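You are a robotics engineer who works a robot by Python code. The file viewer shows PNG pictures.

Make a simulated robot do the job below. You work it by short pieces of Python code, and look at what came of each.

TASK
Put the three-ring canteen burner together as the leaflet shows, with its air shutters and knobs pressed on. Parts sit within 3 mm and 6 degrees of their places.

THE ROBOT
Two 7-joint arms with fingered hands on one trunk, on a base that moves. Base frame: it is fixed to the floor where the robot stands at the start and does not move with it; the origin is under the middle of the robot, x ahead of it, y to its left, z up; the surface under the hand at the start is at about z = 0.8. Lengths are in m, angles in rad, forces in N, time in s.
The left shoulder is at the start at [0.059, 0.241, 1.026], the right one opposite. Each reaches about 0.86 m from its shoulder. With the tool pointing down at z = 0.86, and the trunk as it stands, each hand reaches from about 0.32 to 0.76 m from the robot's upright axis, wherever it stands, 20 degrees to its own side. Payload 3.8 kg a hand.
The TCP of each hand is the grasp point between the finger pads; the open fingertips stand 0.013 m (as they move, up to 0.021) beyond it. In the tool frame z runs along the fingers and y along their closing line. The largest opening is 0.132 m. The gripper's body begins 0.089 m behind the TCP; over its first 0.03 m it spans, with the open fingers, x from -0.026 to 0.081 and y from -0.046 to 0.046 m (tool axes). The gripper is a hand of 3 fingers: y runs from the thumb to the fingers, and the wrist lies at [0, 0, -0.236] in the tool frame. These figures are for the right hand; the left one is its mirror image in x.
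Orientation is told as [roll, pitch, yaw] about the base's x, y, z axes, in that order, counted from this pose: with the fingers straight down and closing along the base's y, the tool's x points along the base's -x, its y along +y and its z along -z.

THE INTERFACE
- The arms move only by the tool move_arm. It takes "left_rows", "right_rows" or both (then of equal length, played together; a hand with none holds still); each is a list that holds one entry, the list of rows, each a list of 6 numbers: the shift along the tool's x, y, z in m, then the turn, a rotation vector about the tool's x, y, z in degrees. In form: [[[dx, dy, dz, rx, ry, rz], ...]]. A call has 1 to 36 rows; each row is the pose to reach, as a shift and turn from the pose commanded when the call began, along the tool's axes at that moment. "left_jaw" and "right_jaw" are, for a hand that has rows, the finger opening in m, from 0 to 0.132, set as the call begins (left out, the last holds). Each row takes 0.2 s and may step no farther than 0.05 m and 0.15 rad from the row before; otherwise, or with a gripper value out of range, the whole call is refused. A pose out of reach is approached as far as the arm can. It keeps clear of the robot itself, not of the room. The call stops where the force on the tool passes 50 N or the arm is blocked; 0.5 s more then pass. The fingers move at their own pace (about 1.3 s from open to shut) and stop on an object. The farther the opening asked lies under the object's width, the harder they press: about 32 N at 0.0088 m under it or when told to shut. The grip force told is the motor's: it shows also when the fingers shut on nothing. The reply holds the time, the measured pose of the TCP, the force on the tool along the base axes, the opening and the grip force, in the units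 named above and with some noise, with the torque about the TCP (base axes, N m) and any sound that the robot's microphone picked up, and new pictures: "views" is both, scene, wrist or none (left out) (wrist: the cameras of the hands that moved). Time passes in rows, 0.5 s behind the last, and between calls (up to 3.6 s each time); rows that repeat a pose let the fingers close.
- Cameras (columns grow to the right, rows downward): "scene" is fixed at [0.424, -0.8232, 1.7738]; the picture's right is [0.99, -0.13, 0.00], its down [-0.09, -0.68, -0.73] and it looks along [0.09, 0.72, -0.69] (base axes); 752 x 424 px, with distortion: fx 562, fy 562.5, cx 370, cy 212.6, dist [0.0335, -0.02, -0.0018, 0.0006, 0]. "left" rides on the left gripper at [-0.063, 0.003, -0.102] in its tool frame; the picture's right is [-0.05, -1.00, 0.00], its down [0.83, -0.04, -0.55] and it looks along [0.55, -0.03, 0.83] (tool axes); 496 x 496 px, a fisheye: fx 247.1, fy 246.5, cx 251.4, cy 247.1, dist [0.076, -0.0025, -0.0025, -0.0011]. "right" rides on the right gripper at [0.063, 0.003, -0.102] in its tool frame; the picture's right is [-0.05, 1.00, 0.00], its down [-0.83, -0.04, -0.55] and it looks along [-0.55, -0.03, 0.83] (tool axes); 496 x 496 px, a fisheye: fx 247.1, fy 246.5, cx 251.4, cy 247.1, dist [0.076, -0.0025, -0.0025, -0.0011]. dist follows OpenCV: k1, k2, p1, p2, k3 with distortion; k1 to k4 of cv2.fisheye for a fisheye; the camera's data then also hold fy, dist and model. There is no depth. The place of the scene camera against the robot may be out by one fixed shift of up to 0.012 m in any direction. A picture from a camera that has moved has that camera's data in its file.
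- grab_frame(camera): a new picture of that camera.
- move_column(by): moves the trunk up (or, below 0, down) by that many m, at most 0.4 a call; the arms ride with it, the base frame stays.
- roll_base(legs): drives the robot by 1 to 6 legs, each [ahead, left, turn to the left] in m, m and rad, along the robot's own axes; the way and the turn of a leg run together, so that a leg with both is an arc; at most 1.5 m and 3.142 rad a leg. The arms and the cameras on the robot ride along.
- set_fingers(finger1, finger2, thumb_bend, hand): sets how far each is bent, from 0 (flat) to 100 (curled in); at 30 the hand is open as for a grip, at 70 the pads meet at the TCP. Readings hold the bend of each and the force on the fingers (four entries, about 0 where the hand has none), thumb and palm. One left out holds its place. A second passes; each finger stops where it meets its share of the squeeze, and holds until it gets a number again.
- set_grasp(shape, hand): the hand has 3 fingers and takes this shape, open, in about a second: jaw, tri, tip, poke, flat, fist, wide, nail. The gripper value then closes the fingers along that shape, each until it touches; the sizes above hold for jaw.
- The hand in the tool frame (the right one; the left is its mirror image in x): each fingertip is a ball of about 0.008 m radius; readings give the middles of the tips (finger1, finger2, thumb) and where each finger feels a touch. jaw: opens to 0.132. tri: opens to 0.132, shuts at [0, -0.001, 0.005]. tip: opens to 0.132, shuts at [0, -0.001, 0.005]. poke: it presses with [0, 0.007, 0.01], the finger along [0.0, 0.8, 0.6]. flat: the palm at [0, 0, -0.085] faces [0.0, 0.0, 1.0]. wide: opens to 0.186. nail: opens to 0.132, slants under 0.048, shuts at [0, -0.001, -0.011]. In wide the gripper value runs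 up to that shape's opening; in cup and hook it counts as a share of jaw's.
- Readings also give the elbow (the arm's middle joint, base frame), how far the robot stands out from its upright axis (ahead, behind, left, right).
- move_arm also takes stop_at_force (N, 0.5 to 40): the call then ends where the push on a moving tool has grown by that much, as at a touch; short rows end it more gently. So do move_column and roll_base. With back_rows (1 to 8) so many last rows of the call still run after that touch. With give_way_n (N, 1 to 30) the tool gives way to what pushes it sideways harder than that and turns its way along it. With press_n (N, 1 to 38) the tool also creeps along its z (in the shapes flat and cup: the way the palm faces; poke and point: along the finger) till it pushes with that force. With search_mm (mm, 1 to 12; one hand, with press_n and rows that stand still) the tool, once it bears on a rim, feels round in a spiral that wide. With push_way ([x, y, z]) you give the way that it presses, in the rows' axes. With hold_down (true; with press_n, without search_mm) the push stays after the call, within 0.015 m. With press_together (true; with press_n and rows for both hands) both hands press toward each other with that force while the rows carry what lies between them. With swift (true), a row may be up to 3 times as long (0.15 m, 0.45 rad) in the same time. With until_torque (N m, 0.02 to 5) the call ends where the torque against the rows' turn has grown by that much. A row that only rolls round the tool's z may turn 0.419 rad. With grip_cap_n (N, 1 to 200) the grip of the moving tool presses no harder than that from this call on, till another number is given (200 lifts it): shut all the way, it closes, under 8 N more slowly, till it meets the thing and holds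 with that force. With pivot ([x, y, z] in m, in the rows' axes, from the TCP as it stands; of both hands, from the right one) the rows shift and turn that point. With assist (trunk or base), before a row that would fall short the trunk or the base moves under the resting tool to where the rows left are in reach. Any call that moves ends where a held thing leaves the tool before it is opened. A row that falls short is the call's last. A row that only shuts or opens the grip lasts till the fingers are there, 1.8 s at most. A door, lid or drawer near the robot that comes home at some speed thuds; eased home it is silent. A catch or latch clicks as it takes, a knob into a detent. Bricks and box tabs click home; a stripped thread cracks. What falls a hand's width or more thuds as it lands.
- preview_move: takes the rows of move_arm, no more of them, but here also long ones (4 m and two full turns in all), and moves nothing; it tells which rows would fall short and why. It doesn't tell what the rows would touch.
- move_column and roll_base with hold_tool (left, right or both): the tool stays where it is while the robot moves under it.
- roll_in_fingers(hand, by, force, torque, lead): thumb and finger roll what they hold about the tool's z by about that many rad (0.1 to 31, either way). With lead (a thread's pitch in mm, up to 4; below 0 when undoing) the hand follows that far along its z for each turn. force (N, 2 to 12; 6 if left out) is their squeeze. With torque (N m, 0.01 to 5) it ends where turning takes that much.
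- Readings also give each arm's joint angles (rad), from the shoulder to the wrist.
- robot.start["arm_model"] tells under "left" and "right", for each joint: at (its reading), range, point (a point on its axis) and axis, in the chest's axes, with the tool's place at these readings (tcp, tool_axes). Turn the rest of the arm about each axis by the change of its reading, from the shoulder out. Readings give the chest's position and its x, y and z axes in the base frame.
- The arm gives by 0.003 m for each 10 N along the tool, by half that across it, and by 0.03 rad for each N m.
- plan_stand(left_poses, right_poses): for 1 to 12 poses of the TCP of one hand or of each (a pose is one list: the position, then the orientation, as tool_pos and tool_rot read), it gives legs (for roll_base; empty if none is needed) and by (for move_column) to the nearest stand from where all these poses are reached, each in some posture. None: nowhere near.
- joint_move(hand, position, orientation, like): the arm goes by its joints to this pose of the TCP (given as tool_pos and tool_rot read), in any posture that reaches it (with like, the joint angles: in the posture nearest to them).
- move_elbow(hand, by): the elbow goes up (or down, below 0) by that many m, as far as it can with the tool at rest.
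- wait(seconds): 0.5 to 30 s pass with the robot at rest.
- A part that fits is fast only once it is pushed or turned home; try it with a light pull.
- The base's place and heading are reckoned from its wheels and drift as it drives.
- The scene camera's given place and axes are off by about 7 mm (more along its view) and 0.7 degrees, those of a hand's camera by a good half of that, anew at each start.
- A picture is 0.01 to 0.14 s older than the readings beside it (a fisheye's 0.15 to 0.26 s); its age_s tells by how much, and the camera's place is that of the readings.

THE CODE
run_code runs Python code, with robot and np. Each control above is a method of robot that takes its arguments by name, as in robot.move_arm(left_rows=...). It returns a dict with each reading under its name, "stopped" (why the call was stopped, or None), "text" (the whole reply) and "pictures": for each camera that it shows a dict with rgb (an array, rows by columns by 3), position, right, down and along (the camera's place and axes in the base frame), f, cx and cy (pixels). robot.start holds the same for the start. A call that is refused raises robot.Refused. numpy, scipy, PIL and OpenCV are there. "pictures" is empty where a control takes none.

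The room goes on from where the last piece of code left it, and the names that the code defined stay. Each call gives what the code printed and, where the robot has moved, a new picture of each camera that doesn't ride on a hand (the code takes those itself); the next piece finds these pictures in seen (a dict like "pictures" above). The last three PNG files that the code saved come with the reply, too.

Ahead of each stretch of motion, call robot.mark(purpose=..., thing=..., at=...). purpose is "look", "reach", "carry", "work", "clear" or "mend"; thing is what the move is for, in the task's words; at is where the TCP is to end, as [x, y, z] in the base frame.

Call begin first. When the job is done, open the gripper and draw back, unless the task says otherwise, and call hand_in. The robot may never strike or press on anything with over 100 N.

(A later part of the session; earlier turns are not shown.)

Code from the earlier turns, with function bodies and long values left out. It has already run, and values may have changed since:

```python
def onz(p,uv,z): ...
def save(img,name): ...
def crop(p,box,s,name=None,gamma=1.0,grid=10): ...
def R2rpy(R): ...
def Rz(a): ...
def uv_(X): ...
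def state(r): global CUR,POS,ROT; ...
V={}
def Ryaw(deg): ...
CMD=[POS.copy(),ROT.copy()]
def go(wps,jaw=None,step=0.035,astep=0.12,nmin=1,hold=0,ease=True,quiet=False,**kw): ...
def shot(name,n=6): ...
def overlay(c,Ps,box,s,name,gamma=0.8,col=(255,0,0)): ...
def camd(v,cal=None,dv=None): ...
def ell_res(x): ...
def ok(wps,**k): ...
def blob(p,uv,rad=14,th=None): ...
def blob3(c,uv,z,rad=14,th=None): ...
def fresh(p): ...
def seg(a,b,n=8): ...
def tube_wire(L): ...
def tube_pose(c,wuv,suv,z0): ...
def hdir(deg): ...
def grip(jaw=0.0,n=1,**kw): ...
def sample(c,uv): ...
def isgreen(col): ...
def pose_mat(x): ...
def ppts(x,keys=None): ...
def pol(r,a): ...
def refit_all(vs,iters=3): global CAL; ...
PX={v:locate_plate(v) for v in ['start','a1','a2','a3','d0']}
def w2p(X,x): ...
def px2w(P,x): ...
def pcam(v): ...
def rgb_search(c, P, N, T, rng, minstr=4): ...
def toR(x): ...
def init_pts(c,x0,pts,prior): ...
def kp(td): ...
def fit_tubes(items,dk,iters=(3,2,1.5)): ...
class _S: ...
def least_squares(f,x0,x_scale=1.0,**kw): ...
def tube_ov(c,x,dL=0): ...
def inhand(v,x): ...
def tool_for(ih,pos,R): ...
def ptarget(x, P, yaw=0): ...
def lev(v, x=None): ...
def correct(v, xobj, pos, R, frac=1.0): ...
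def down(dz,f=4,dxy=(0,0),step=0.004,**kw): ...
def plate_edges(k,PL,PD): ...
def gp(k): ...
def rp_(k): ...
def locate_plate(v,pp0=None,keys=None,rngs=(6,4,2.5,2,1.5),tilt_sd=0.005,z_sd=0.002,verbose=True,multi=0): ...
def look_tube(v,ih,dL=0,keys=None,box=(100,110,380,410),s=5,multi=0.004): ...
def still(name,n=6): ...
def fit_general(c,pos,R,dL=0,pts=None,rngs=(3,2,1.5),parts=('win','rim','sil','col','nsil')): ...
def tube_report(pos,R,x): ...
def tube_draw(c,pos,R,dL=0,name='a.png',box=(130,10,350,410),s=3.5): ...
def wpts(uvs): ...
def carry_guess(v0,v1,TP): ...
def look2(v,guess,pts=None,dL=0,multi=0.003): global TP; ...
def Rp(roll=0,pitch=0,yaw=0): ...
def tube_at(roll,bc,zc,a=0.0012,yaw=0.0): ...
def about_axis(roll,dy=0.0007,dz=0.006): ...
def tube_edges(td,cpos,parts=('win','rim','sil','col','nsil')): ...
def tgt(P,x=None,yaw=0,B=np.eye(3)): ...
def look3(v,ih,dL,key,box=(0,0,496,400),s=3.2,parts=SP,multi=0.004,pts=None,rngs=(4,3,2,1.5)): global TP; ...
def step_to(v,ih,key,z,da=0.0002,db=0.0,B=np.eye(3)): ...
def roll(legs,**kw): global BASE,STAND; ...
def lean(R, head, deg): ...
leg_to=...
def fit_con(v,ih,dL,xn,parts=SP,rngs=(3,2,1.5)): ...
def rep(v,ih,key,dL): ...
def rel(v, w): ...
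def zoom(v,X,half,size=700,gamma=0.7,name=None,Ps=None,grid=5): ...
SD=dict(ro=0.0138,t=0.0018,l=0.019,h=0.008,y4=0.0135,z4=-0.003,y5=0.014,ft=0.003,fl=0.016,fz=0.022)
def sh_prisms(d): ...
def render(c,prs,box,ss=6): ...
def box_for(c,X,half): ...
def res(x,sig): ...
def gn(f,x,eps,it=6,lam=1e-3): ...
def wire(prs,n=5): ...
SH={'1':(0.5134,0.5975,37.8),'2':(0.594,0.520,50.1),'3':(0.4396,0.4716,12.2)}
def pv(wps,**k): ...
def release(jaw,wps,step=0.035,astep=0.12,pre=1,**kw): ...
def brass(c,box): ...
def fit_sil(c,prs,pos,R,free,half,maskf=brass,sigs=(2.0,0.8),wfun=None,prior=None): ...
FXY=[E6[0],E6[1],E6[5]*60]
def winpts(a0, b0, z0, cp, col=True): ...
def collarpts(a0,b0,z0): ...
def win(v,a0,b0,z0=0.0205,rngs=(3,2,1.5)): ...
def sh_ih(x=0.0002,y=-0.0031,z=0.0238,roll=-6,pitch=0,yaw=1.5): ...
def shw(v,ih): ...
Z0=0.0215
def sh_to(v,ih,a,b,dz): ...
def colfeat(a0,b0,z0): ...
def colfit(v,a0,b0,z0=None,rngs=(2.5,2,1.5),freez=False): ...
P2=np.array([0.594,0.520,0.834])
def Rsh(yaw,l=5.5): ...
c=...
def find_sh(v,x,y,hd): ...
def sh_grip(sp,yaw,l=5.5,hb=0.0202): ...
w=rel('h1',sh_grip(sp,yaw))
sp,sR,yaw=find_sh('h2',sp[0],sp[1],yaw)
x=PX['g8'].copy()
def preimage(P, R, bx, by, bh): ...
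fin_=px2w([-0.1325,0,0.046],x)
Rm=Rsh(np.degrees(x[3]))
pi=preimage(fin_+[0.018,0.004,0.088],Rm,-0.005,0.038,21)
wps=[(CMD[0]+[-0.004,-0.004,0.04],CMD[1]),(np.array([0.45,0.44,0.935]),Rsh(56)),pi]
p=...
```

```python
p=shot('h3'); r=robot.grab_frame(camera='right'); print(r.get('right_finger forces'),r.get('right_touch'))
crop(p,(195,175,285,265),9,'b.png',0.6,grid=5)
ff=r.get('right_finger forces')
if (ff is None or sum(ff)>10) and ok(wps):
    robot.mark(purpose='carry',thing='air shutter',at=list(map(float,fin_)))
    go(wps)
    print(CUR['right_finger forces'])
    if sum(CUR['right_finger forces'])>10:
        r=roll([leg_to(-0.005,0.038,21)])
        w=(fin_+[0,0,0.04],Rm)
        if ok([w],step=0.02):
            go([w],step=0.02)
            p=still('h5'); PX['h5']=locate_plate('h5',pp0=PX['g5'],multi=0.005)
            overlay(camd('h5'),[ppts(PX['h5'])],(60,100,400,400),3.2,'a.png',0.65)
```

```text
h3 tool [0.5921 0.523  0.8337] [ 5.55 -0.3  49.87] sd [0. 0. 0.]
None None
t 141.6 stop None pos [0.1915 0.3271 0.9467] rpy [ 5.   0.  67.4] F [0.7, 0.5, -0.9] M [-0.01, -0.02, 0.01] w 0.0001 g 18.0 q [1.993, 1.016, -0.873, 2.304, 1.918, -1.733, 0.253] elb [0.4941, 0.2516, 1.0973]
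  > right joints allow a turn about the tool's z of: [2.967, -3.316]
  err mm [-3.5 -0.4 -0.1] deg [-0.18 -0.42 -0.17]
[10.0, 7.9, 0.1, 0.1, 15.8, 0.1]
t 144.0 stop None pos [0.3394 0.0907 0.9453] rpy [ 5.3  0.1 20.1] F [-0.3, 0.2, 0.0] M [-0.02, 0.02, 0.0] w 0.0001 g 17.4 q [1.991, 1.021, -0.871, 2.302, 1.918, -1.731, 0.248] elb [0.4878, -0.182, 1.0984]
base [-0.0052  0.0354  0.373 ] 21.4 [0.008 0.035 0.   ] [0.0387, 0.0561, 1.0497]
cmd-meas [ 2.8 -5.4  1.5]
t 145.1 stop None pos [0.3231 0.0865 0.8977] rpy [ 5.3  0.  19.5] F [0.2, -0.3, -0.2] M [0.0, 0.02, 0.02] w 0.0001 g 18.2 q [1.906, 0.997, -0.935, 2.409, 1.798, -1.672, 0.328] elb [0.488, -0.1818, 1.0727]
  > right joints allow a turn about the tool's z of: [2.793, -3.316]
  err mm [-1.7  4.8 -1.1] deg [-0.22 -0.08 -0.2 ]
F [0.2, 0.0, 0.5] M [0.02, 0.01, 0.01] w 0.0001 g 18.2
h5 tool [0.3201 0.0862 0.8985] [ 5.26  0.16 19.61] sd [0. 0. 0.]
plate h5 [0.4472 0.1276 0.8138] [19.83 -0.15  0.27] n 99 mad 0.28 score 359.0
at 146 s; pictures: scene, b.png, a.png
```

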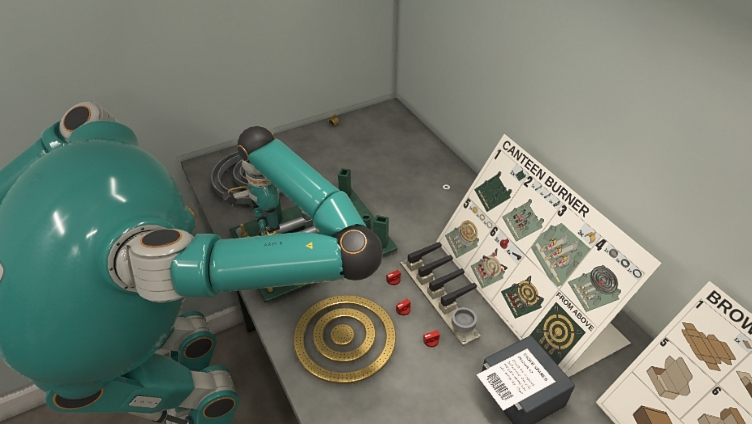

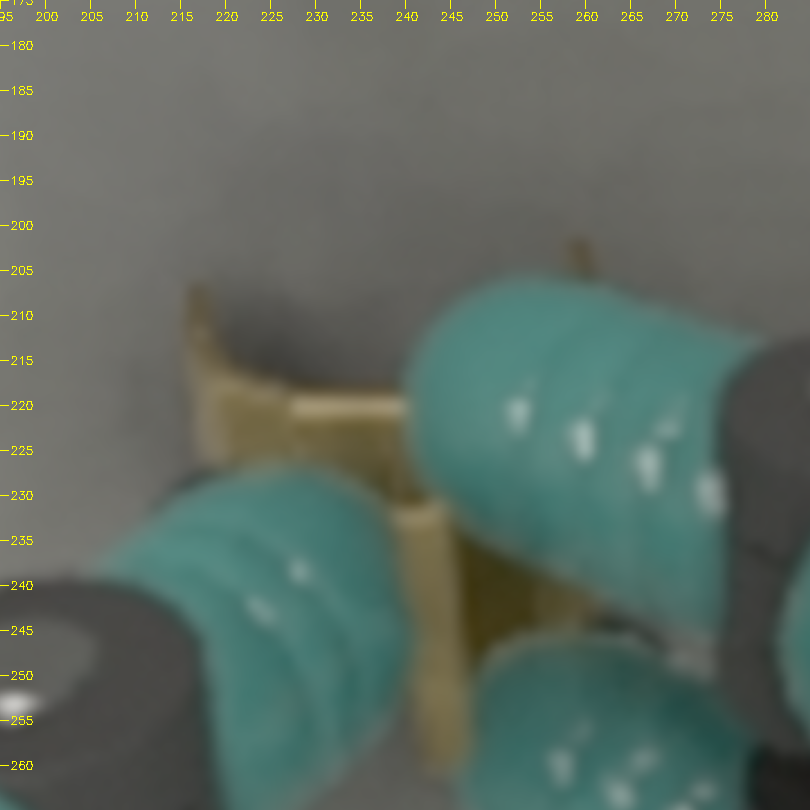

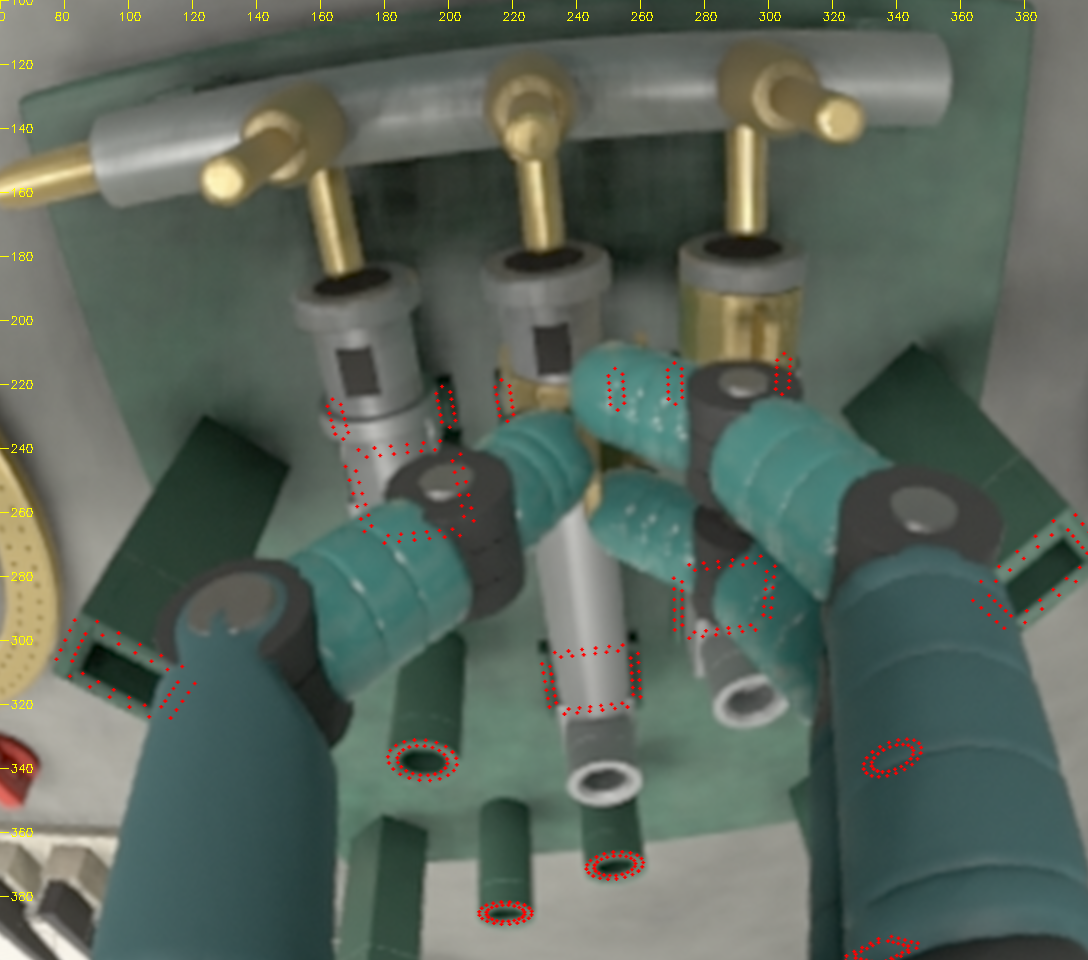

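```python
fresh(V['h5'])
yc=colfit('h5',-0.1328,0.0); yw=win('h5',-0.132,0.0,Z0+0.001)
IHs=sh_ih(x=0.0003,y=-0.0025,z=0.024,roll=-5.5,yaw=1.5)
overlay(camd('h5'),[px2w(colfeat(*yc)[0],PX['h5']),shw('h5',IHs)],(195,170,285,265),9,'b.png',0.6)
a0,b0=(yc[0]+0.0003+yw[0])/2,(yc[1]+yw[1])/2
w=sh_to('h5',IHs,a0,b0,0.019); print(w[0]-CMD[0],np.degrees(R2rpy(w[1])))
if ok([w],step=0.012):
    go([w],step=0.012,stop_at_force=3)
    p=still('h6'); PX['h6']=PX['h5'].copy()
    for v in ('h5','h6'):
        colfit(v,-0.1328,-0.044); colfit(v,-0.132,0.044); win(v,-0.132,-0.044,Z0+0.001)
    y=colfit('h6',a0,b0); print('shutter',(w2p(p['tp']+p['tR']@IHs[0],PX['h6'])*1000).round(1))
    overlay(camd('h6'),[px2w(colfeat(*y)[0],PX['h6']),shw('h6',IHs)],(195,170,285,265),10,'a.png',0.55)
```

```text
collar h5 [-132.9   -0.3   21.5] 39 0.31
win h5 [-132.5   -0.3] 24 0.2
[ 0.0029299  -0.00350046 -0.01936033] [ 5.49812684  0.14375236 18.33591955]
t 146.9 stop None pos [0.3253 0.0835 0.8789] rpy [ 5.7  0.  18.3] F [-0.8, -0.2, 0.1] M [0.01, 0.0, 0.02] w 0.0001 g 18.4 q [1.855, 1.012, -0.958, 2.435, 1.733, -1.649, 0.335] elb [0.4917, -0.1873, 1.0591]
  > right joints allow a turn about the tool's z of: [2.618, -3.316]
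  err mm [ 2.2  0.8 -0.2] deg [ 0.26 -0.06 -0.  ]
F [0.4, 0.1, -0.6] M [0.03, 0.01, -0.04] w 0.0001 g 17.7
h6 tool [0.3235 0.0823 0.8795] [ 5.55  0.21 18.46] sd [0. 0. 0.]
collar h5 [-132.8  -43.    21.5] 39 0.24
collar h5 [-132.    43.8   21.5] 36 0.33
win h5 [-132.4  -42.9] 24 0.09
collar h6 [-132.2  -43.6   21.5] 39 0.32
collar h6 [-131.4   43.5   21.5] 38 0.31
win h6 [-131.7  -43.4] 24 0.1
collar h6 [-132.1   -0.7   21.5] 39 0.54
shutter [-132.4   -0.9   40.8]
at 147 s; pictures: scene, b.png, a.png
```

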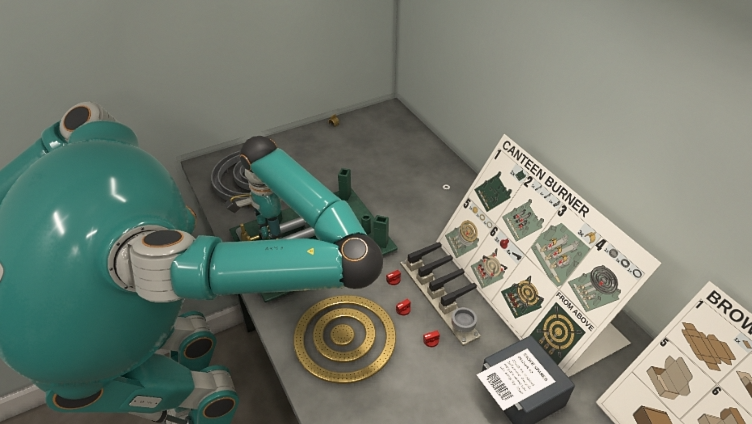

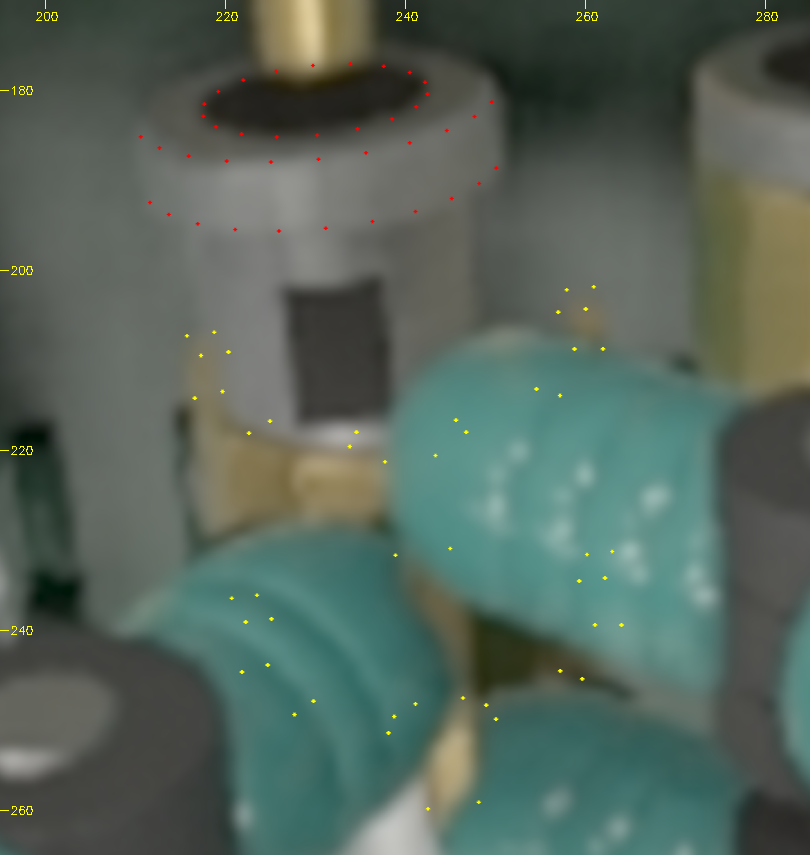

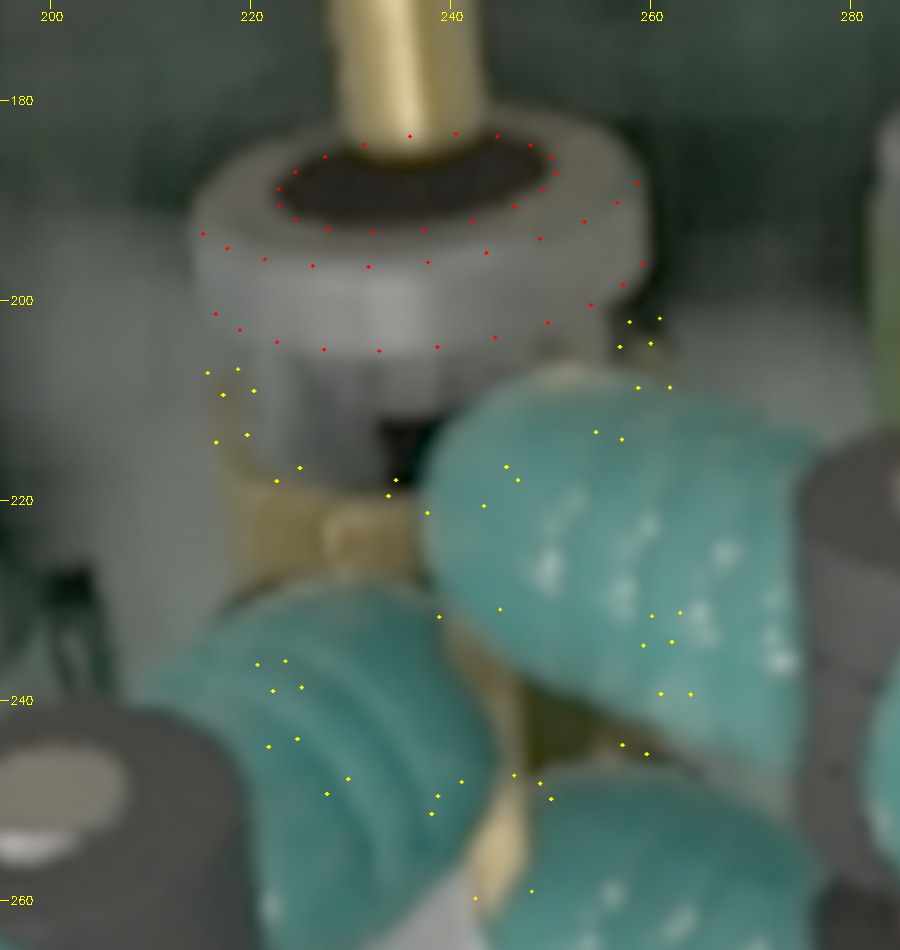

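```python
w2=sh_to('h6',IHs,-0.1323,-0.0008,-0.002); print(w2[0]-CMD[0])
robot.mark(purpose='work',thing='air shutter',at=list(map(float,w2[0])))
r=go([w2],step=0.004,ease=False,stop_at_force=8)
print('shutter',(w2p(POS+ROT@IHs[0],PX['h6'])*1000).round(1))
if 'snap' in r['text']:
    end=CMD[0]+[0.006,0.0,0.078]
    robot.mark(purpose='clear',thing='air shutter',at=list(map(float,end)))
    release(0.014,[(CMD[0]+[0,-0.001,0.025],CMD[1]),(end,Ryaw(12))],step=0.025)
p=shot('h7'); crop(p,(150,110,350,280),5.5,'a.png',0.6,grid=10);
```

```text
[-1.06053674e-04  4.93047292e-05 -2.13313683e-02]
t 148.8 stop stopped in row 5 (right hand): the force on the tool changed by as much as was asked; the commanded pose now lies on the row's line, as far along as the tool got pos [0.3249 0.084  0.872 ] rpy [ 5.6  0.  18.6] F [-0.5, 1.3, 1.7] M [0.07, -0.01, 0.06] w 0.0001 g 17.7 q [1.84, 1.005, -0.97, 2.438, 1.707, -1.644, 0.332] elb [0.4897, -0.1873, 1.055]
  > right joints allow a turn about the tool's z of: [2.618, -3.316]
  > stopped in row 5 (right hand): the force on the tool changed by as much as was asked; the commanded pose now lies on the row's line, as far along as the tool got
shutter [-130.3    0.3   33.4]
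h7 tool [0.323  0.0832 0.872 ] [ 5.67  0.21 18.58] sd [0. 0. 0.]
at 149 s; pictures: scene, a.png
```

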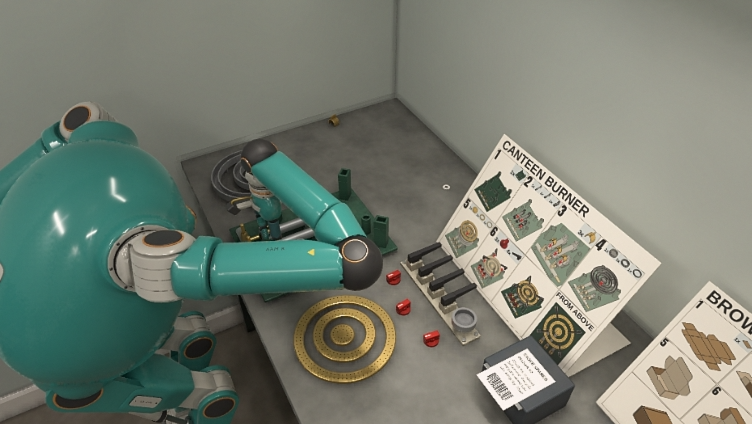

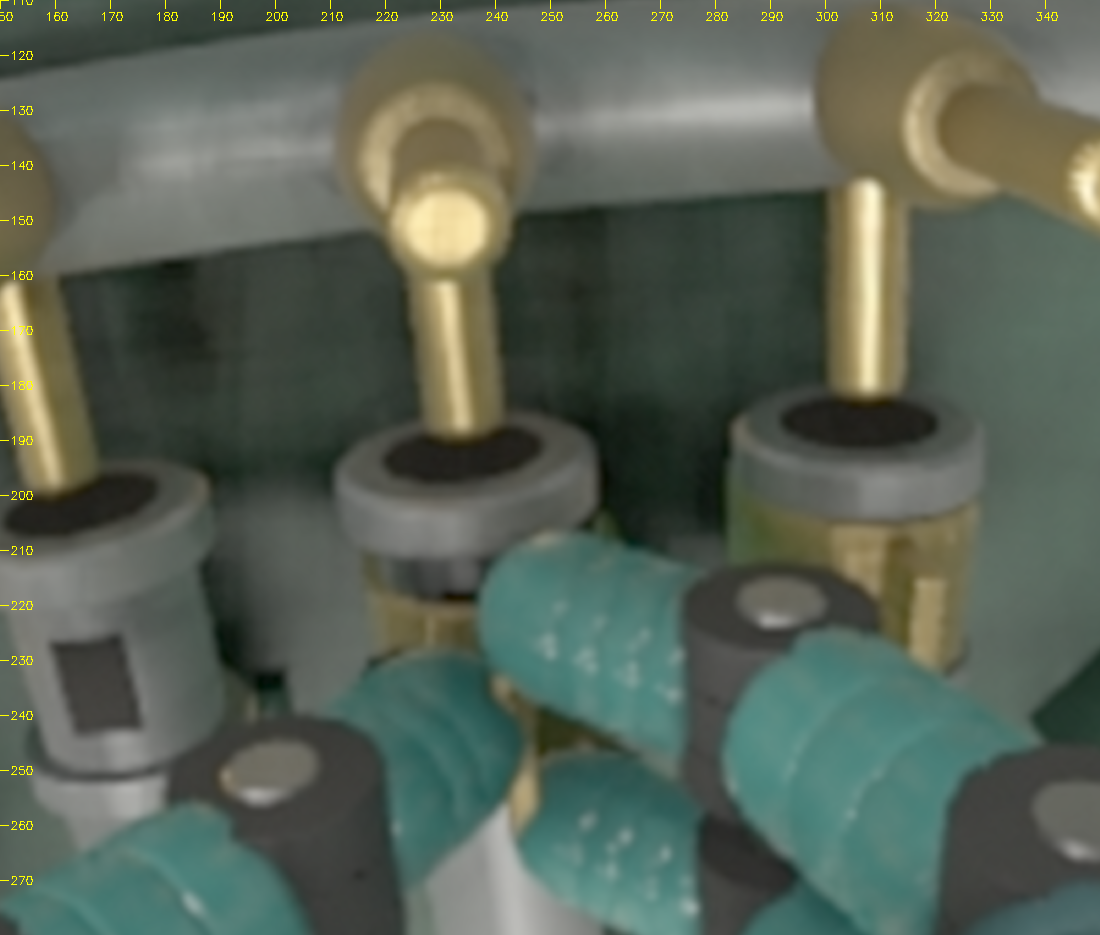

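```python
PX['h7']=PX['h5'].copy(); p=V['h7']
colfit('h7',-0.1328,-0.044); colfit('h7',-0.132,0.044); win('h7',-0.132,-0.044,Z0+0.001)
y=colfit('h7',-0.1322,-0.001); print('shutter',(w2p(p['tp']+p['tR']@IHs[0],PX['h7'])*1000).round(1))
a=overlay(camd('h7'),[px2w(colfeat(*y)[0],PX['h7']),shw('h7',IHs),px2w(collarpts(*y),PX['h7'])],(205,180,275,265),10,None,0.55)
b=crop(p,(205,180,275,265),10,None,0.5,grid=5); save(np.hstack([a,b]),'a.png')
print(CUR['right_touch'],CUR['right_finger forces'])
```

```text
collar h7 [-132.4  -44.3   21.5] 39 0.32
collar h7 [-131.5   43.1   21.5] 40 0.39
win h7 [-131.9  -44.1] 24 0.2
collar h7 [-132.3   -1.5   21.5] 37 0.49
shutter [-132.5    0.2   33.4]
[[0.0085, 0.0028, 0.0085], [-0.0104, 0.0025, 0.0077], [0.0009, -0.0007, 0.0043]] [9.5, 11.7, 0.0, 0.0, 15.7, 0.0]
at 149 s; pictures: a.png
```

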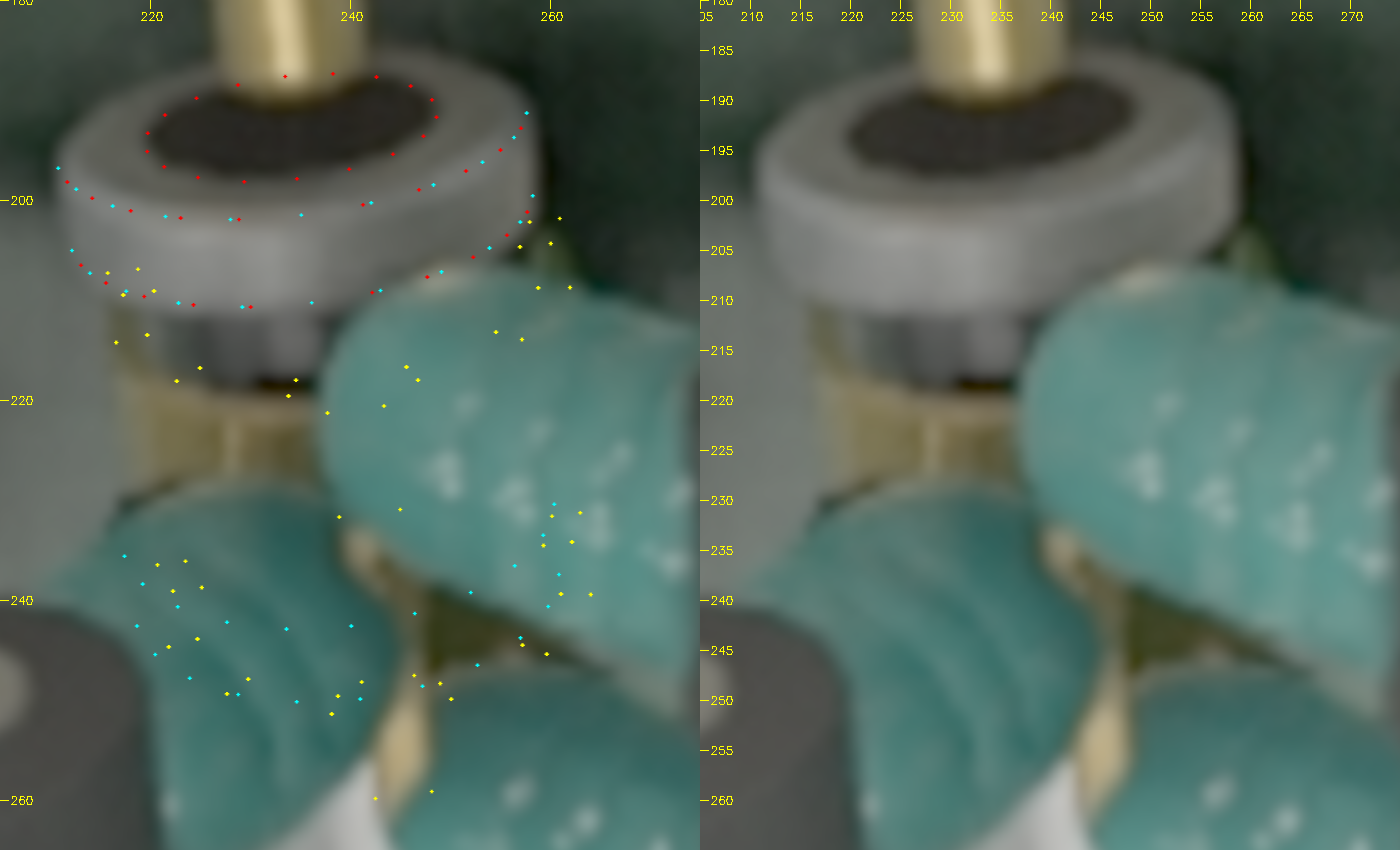

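```python
fresh(V['h7'])
IHs=sh_ih(x=-0.0002,y=-0.0024,z=0.024,roll=-5.5,yaw=0.5)
w1=sh_to('h7',IHs,-0.1327,-0.0012,0.016); w2=sh_to('h7',IHs,-0.1327,-0.0014,-0.002); print(w1[0]-CMD[0],w2[0]-CMD[0])
robot.mark(purpose='mend',thing='air shutter',at=list(map(float,w1[0])))
go([w1],step=0.004)
p=shot('h8'); PX['h8']=PX['h5'].copy(); y=colfit('h8',-0.1322,-0.001); print('shutter',(w2p(p['tp']+p['tR']@IHs[0],PX['h8'])*1000).round(1))
a=overlay(camd('h8'),[px2w(colfeat(*y)[0],PX['h8']),shw('h8',IHs),px2w(collarpts(*y),PX['h8'])],(205,180,275,265),10,None,0.55)
b=crop(p,(205,180,275,265),10,None,0.5,grid=5); save(np.hstack([a,b]),'a.png')
```

```text
[-0.00023723 -0.00159875  0.00413971] [-0.00025529 -0.0018333  -0.01385986]
t 149.7 stop None pos [0.3254 0.0818 0.876 ] rpy [ 5.7  0.  18.9] F [0.6, 0.1, -0.4] M [-0.01, 0.0, -0.01] w 0.0001 g 18.1 q [1.845, 1.014, -0.962, 2.44, 1.723, -1.648, 0.323] elb [0.4899, -0.1881, 1.0533]
  > right joints allow a turn about the tool's z of: [2.618, -3.316]
  err mm [ 2.6  0.2 -0.1] deg [ 0.23  0.03 -0.42]
h8 tool [0.3243 0.0825 0.8742] [ 5.57 -0.05 18.88] sd [0. 0. 0.]
collar h8 [-131.     0.7   21.5] 28 0.37
shutter [-131.    -0.8   35.6]
at 150 s; pictures: scene, a.png
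```

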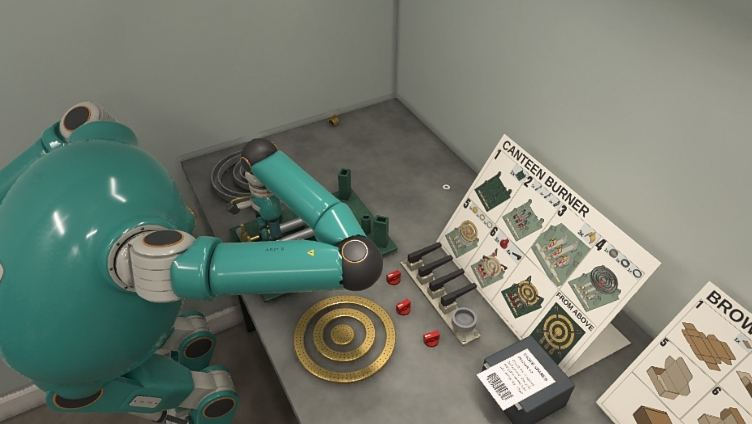

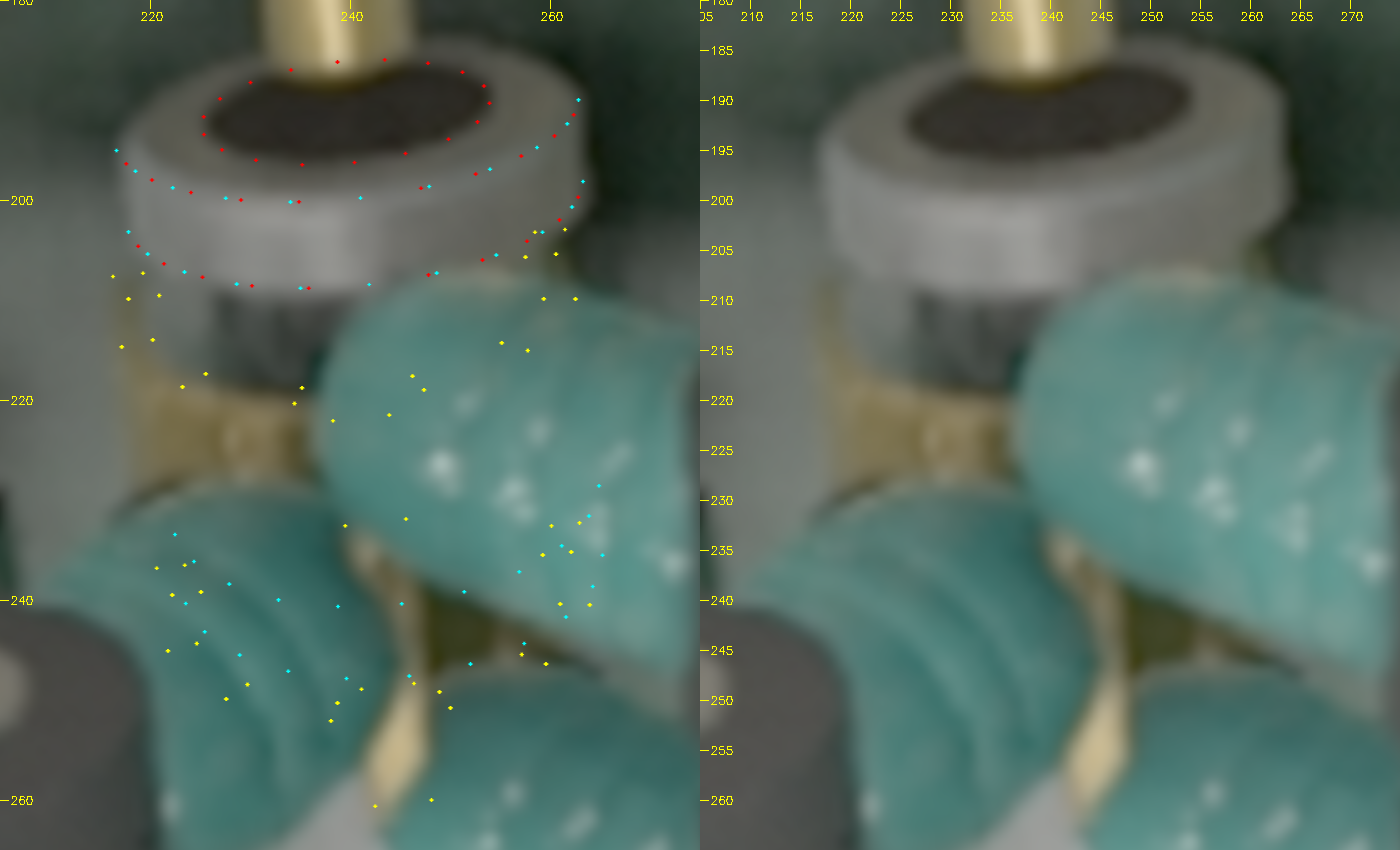

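```python
def chk(v,a0,b0,show_=True):
    p=V[v]; y=colfit(v,a0,b0); s=w2p(p['tp']+p['tR']@IHs[0],PX[v]); print('shutter',(s*1000).round(1),'rel',((s-y)*1000).round(1))
    a=overlay(camd(v),[px2w(colfeat(*y)[0],PX[v]),shw(v,IHs),px2w(collarpts(*y),PX[v])],(205,175,275,265),9,None,0.55)
    b=crop(p,(205,175,275,265),9,None,0.5,grid=5); save(np.hstack([a,b]),'a.png'); return y
p=shot('h9'); PX['h9']=PX['h5'].copy(); y=chk('h9',-0.1315,0.0)
for v in ('h6','h7','h8','h9'):
    colfit(v,-0.1315,0.0445); win(v,-0.1315,-0.043,Z0+0.001)
```

```text
h9 tool [0.3243 0.0825 0.8742] [ 5.57 -0.05 18.88] sd [0. 0. 0.]
collar h9 [-130.9    0.9   21.5] 39 0.35
shutter [-131.    -0.8   35.6] rel [-0.  -1.7 14.1]
collar h6 [-131.4   43.5   21.5] 38 0.39
win h6 [-131.7  -43.5] 24 0.1
collar h7 [-131.5   43.1   21.5] 40 0.37
win h7 [-131.9  -44.1] 24 0.19
collar h8 [-130.3   44.1   21.5] 35 0.22
win h8 [-131.2  -42.2] 24 0.1
collar h9 [-130.3   44.1   21.5] 34 0.28
win h9 [-131.1  -42.2] 24 0.11
at 150 s; pictures: a.png
```

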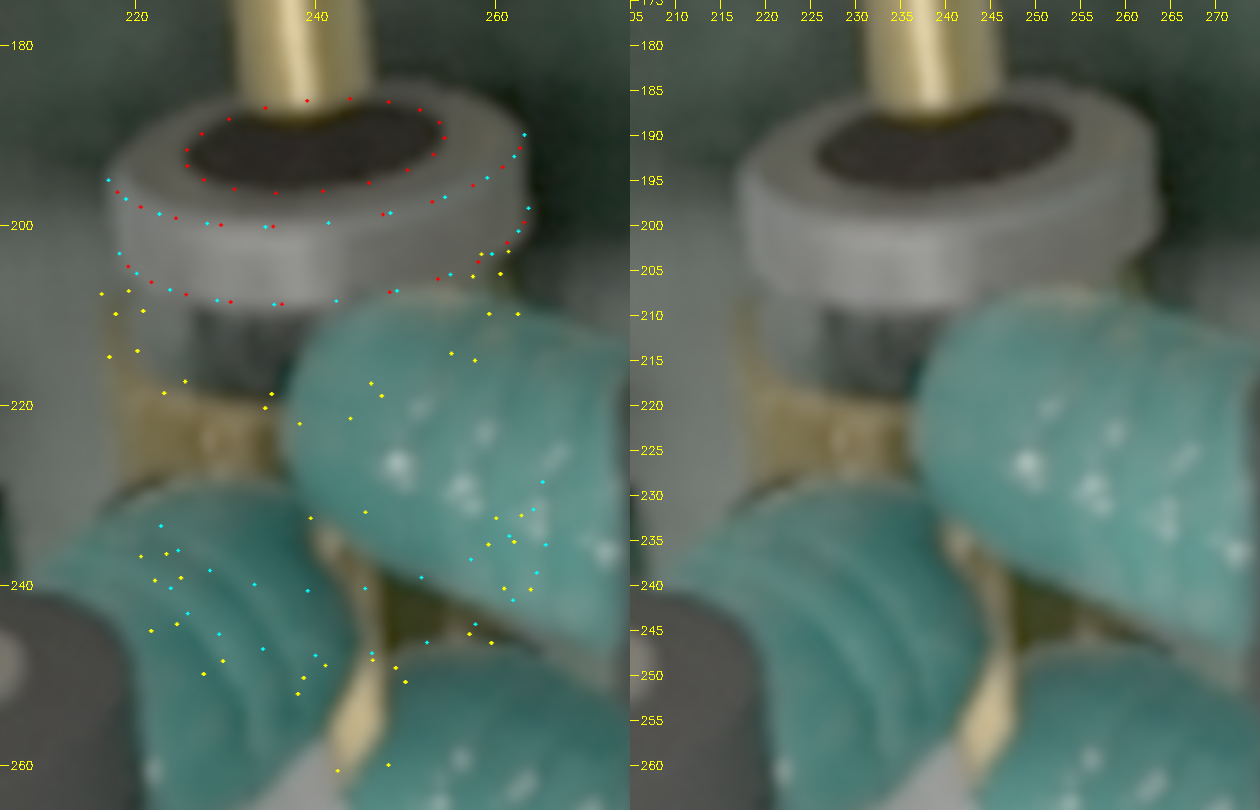

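```python
ea,eb=hdir(19.8),hdir(109.8)
w1=(CMD[0]+eb*0.0012-ea*0.0002+[0,0,-0.002],CMD[1]); w2=(w1[0]+[0,0,-0.016],CMD[1])
robot.mark(purpose='work',thing='air shutter',at=list(map(float,w2[0])))
r=go([w1,w2],step=0.004,ease=False,stop_at_force=8)
print('shutter',(w2p(POS+ROT@IHs[0],PX['h6'])*1000).round(1),CUR['right_finger forces'])
if 'snap' in r['text']:
    end=CMD[0]+[0.006,0.0,0.078]
    robot.mark(purpose='clear',thing='air shutter',at=list(map(float,end)))
    release(0.014,[(CMD[0]+[0,-0.001,0.025],CMD[1]),(end,Ryaw(12))],step=0.025)
    p=shot('h10'); crop(p,(150,110,350,280),5.5,'a.png',0.6,grid=10)
else:
    p=shot('h10'); PX['h10']=PX['h5'].copy(); y=chk('h10',-0.1315,0.0)
```

```text
t 151.4 stop stopped in row 5 (right hand): the force on the tool changed by as much as was asked; the commanded pose now lies on the row's line, as far along as the tool got pos [0.324 0.083 0.861] rpy [ 5.6  0.  19.1] F [-0.7, 1.1, 1.5] M [-0.03, 0.03, 0.07] w 0.0001 g 18.2 q [1.817, 1.002, -0.986, 2.447, 1.676, -1.637, 0.325] elb [0.4866, -0.1898, 1.0491]
  > right joints allow a turn about the tool's z of: [2.618, -3.316]
  > stopped in row 5 (right hand): the force on the tool changed by as much as was asked; the commanded pose now lies on the row's line, as far along as the tool got
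shutter [-131.    -0.2   22.4] [12.3, 9.6, 0.0, 0.0, 17.3, 0.0]
h10 tool [0.3231 0.0837 0.8609] [ 5.71  0.09 19.12] sd [0. 0. 0.]
collar h10 [-130.9    0.5   21.5] 31 0.22
shutter [-131.6    0.7   22.3] rel [-0.7  0.2  0.8]
at 151 s; pictures: scene, a.png
```

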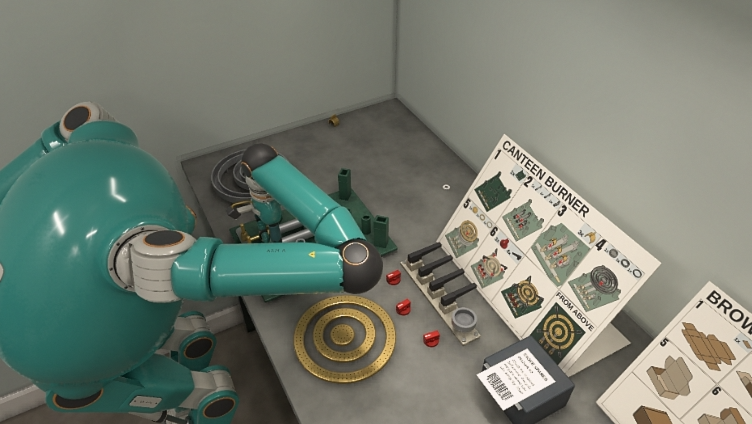

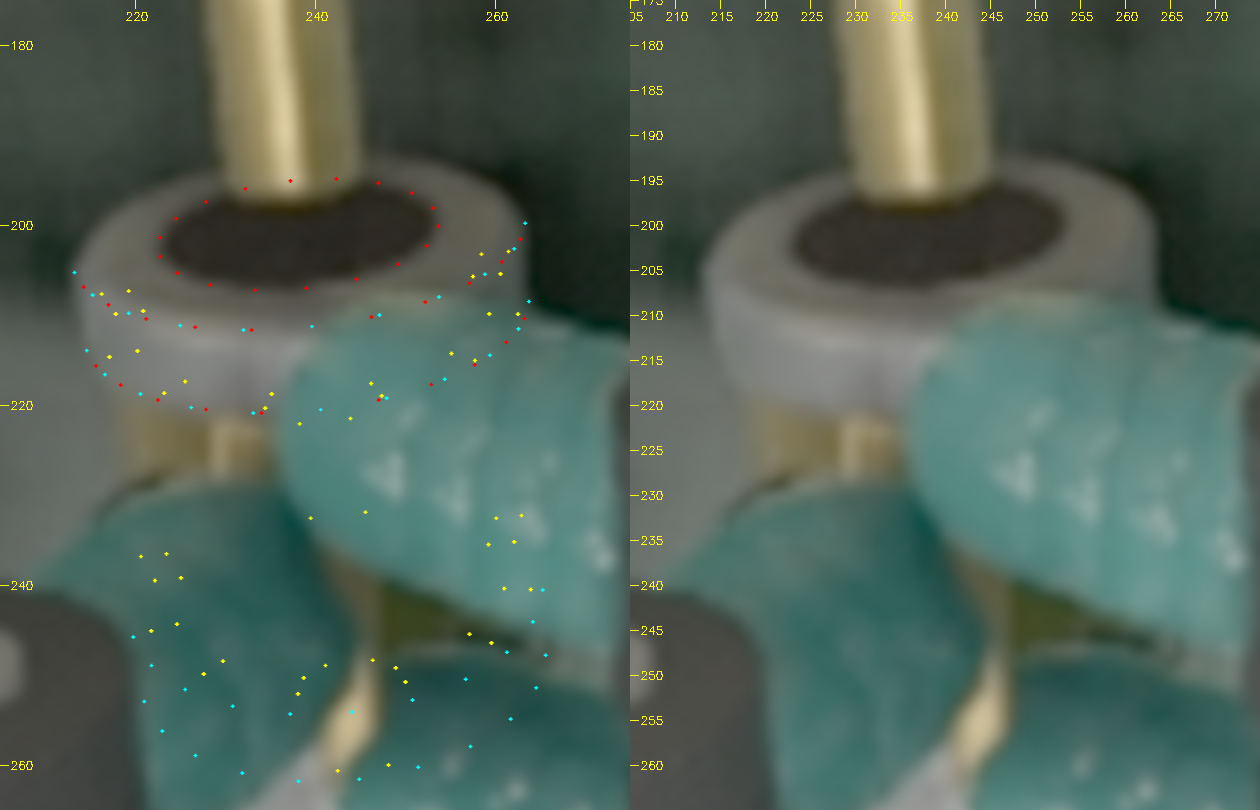

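```python
print(CUR['right_touch']); z_before=POS[2]
r=down(0.007,f=16,step=0.002)
print('sank',round((z_before-POS[2])*1000,1),CUR['right_touch'],CUR['right_finger forces'])
p=shot('h11'); PX['h11']=PX['h5'].copy(); y=chk('h11',-0.131,0.0)
```

```text
[[0.0083, 0.0033, 0.0069], [-0.0106, 0.0018, 0.0044], [-0.0009, -0.002, 0.0061]]
t 153.2 stop stopped in row 4 (right hand): the force on the tool changed by as much as was asked; the commanded pose now lies on the row's line, as far along as the tool got pos [0.3238 0.083  0.861 ] rpy [ 5.9 -0.3 19.3] F [-1.0, -1.0, 4.1] M [0.03, 0.02, 0.0] w 0.0001 g 18.0 q [1.813, 1.005, -0.983, 2.454, 1.669, -1.634, 0.323] elb [0.4882, -0.1884, 1.0474]
  > right joints allow a turn about the tool's z of: [2.618, -3.316]
  > stopped in row 4 (right hand): the force on the tool changed by as much as was asked; the commanded pose now lies on the row's line, as far along as the tool got
sank 0.0 [[0.0087, 0.0027, 0.008], [-0.0116, 0.0021, 0.006], [-0.0011, -0.0026, 0.006]] [14.8, 8.9, 0.0, 0.0, 16.0, 0.1]
h11 tool [0.3223 0.0841 0.8607] [ 5.88 -0.21 19.28] sd [0. 0. 0.]
collar h11 [-131.7    1.    21.5] 29 0.24
shutter [-132.1    1.5   22.1] rel [-0.4  0.5  0.6]
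at 153 s; pictures: scene, a.png
```

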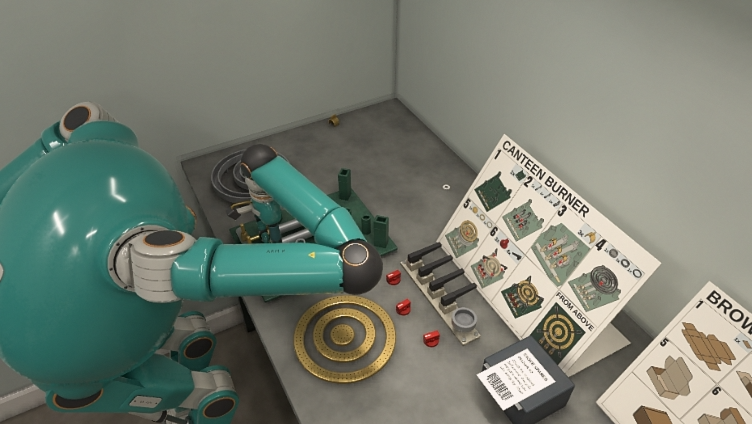

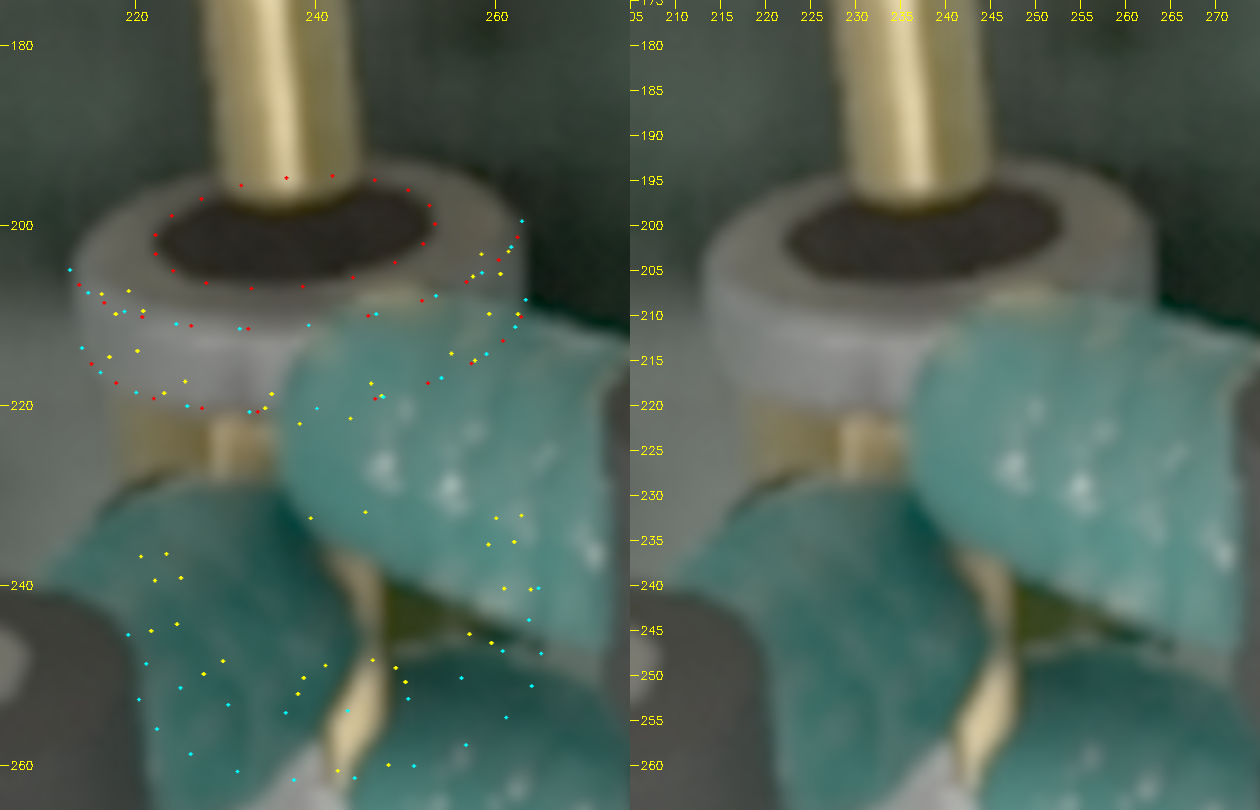

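```python
r=go([(CMD[0]+[0,0,0.005],CMD[1])],step=0.003,ease=False,hold=2)
print(CUR.get('right_mean force'),CUR['right_finger forces'])
p=shot('h12'); PX['h12']=PX['h5'].copy(); y=chk('h12',-0.131,0.0); colfit('h12',-0.1315,0.0445); win('h12',-0.1315,-0.043,Z0+0.001)
save(np.hstack([crop(V[v],(150,150,340,280),3.8,None,0.55,grid=20) for v in ('h11','h12')]),'b.png')
```

```text
t 154.1 stop None pos [0.3243 0.0832 0.8659] rpy [ 5.5  0.1 19.4] F [0.4, 0.2, -1.5] M [0.05, 0.02, 0.02] w 0.0001 g 13.1 q [1.824, 1.002, -0.979, 2.445, 1.686, -1.642, 0.321] elb [0.49, -0.1897, 1.0485]
  > right joints allow a turn about the tool's z of: [2.618, -3.316]
  err mm [ 0.5  0.2 -0.1] deg [-0.49  0.19  0.17]
[-0.16, 0.04, -1.59] [10.7, 5.9, 0.0, 0.1, 11.2, 0.0]
h12 tool [0.3231 0.082  0.8652] [ 5.4   0.06 19.28] sd [0. 0. 0.]
collar h12 [-130.    -1.3   21.5] 28 0.54
shutter [-132.2   -0.9   26.6] rel [-2.2  0.4  5.1]
collar h12 [-130.7   42.8   21.5] 36 0.21
win h12 [-131.2  -44. ] 24 0.18
at 154 s; pictures: scene, a.png, b.png
```

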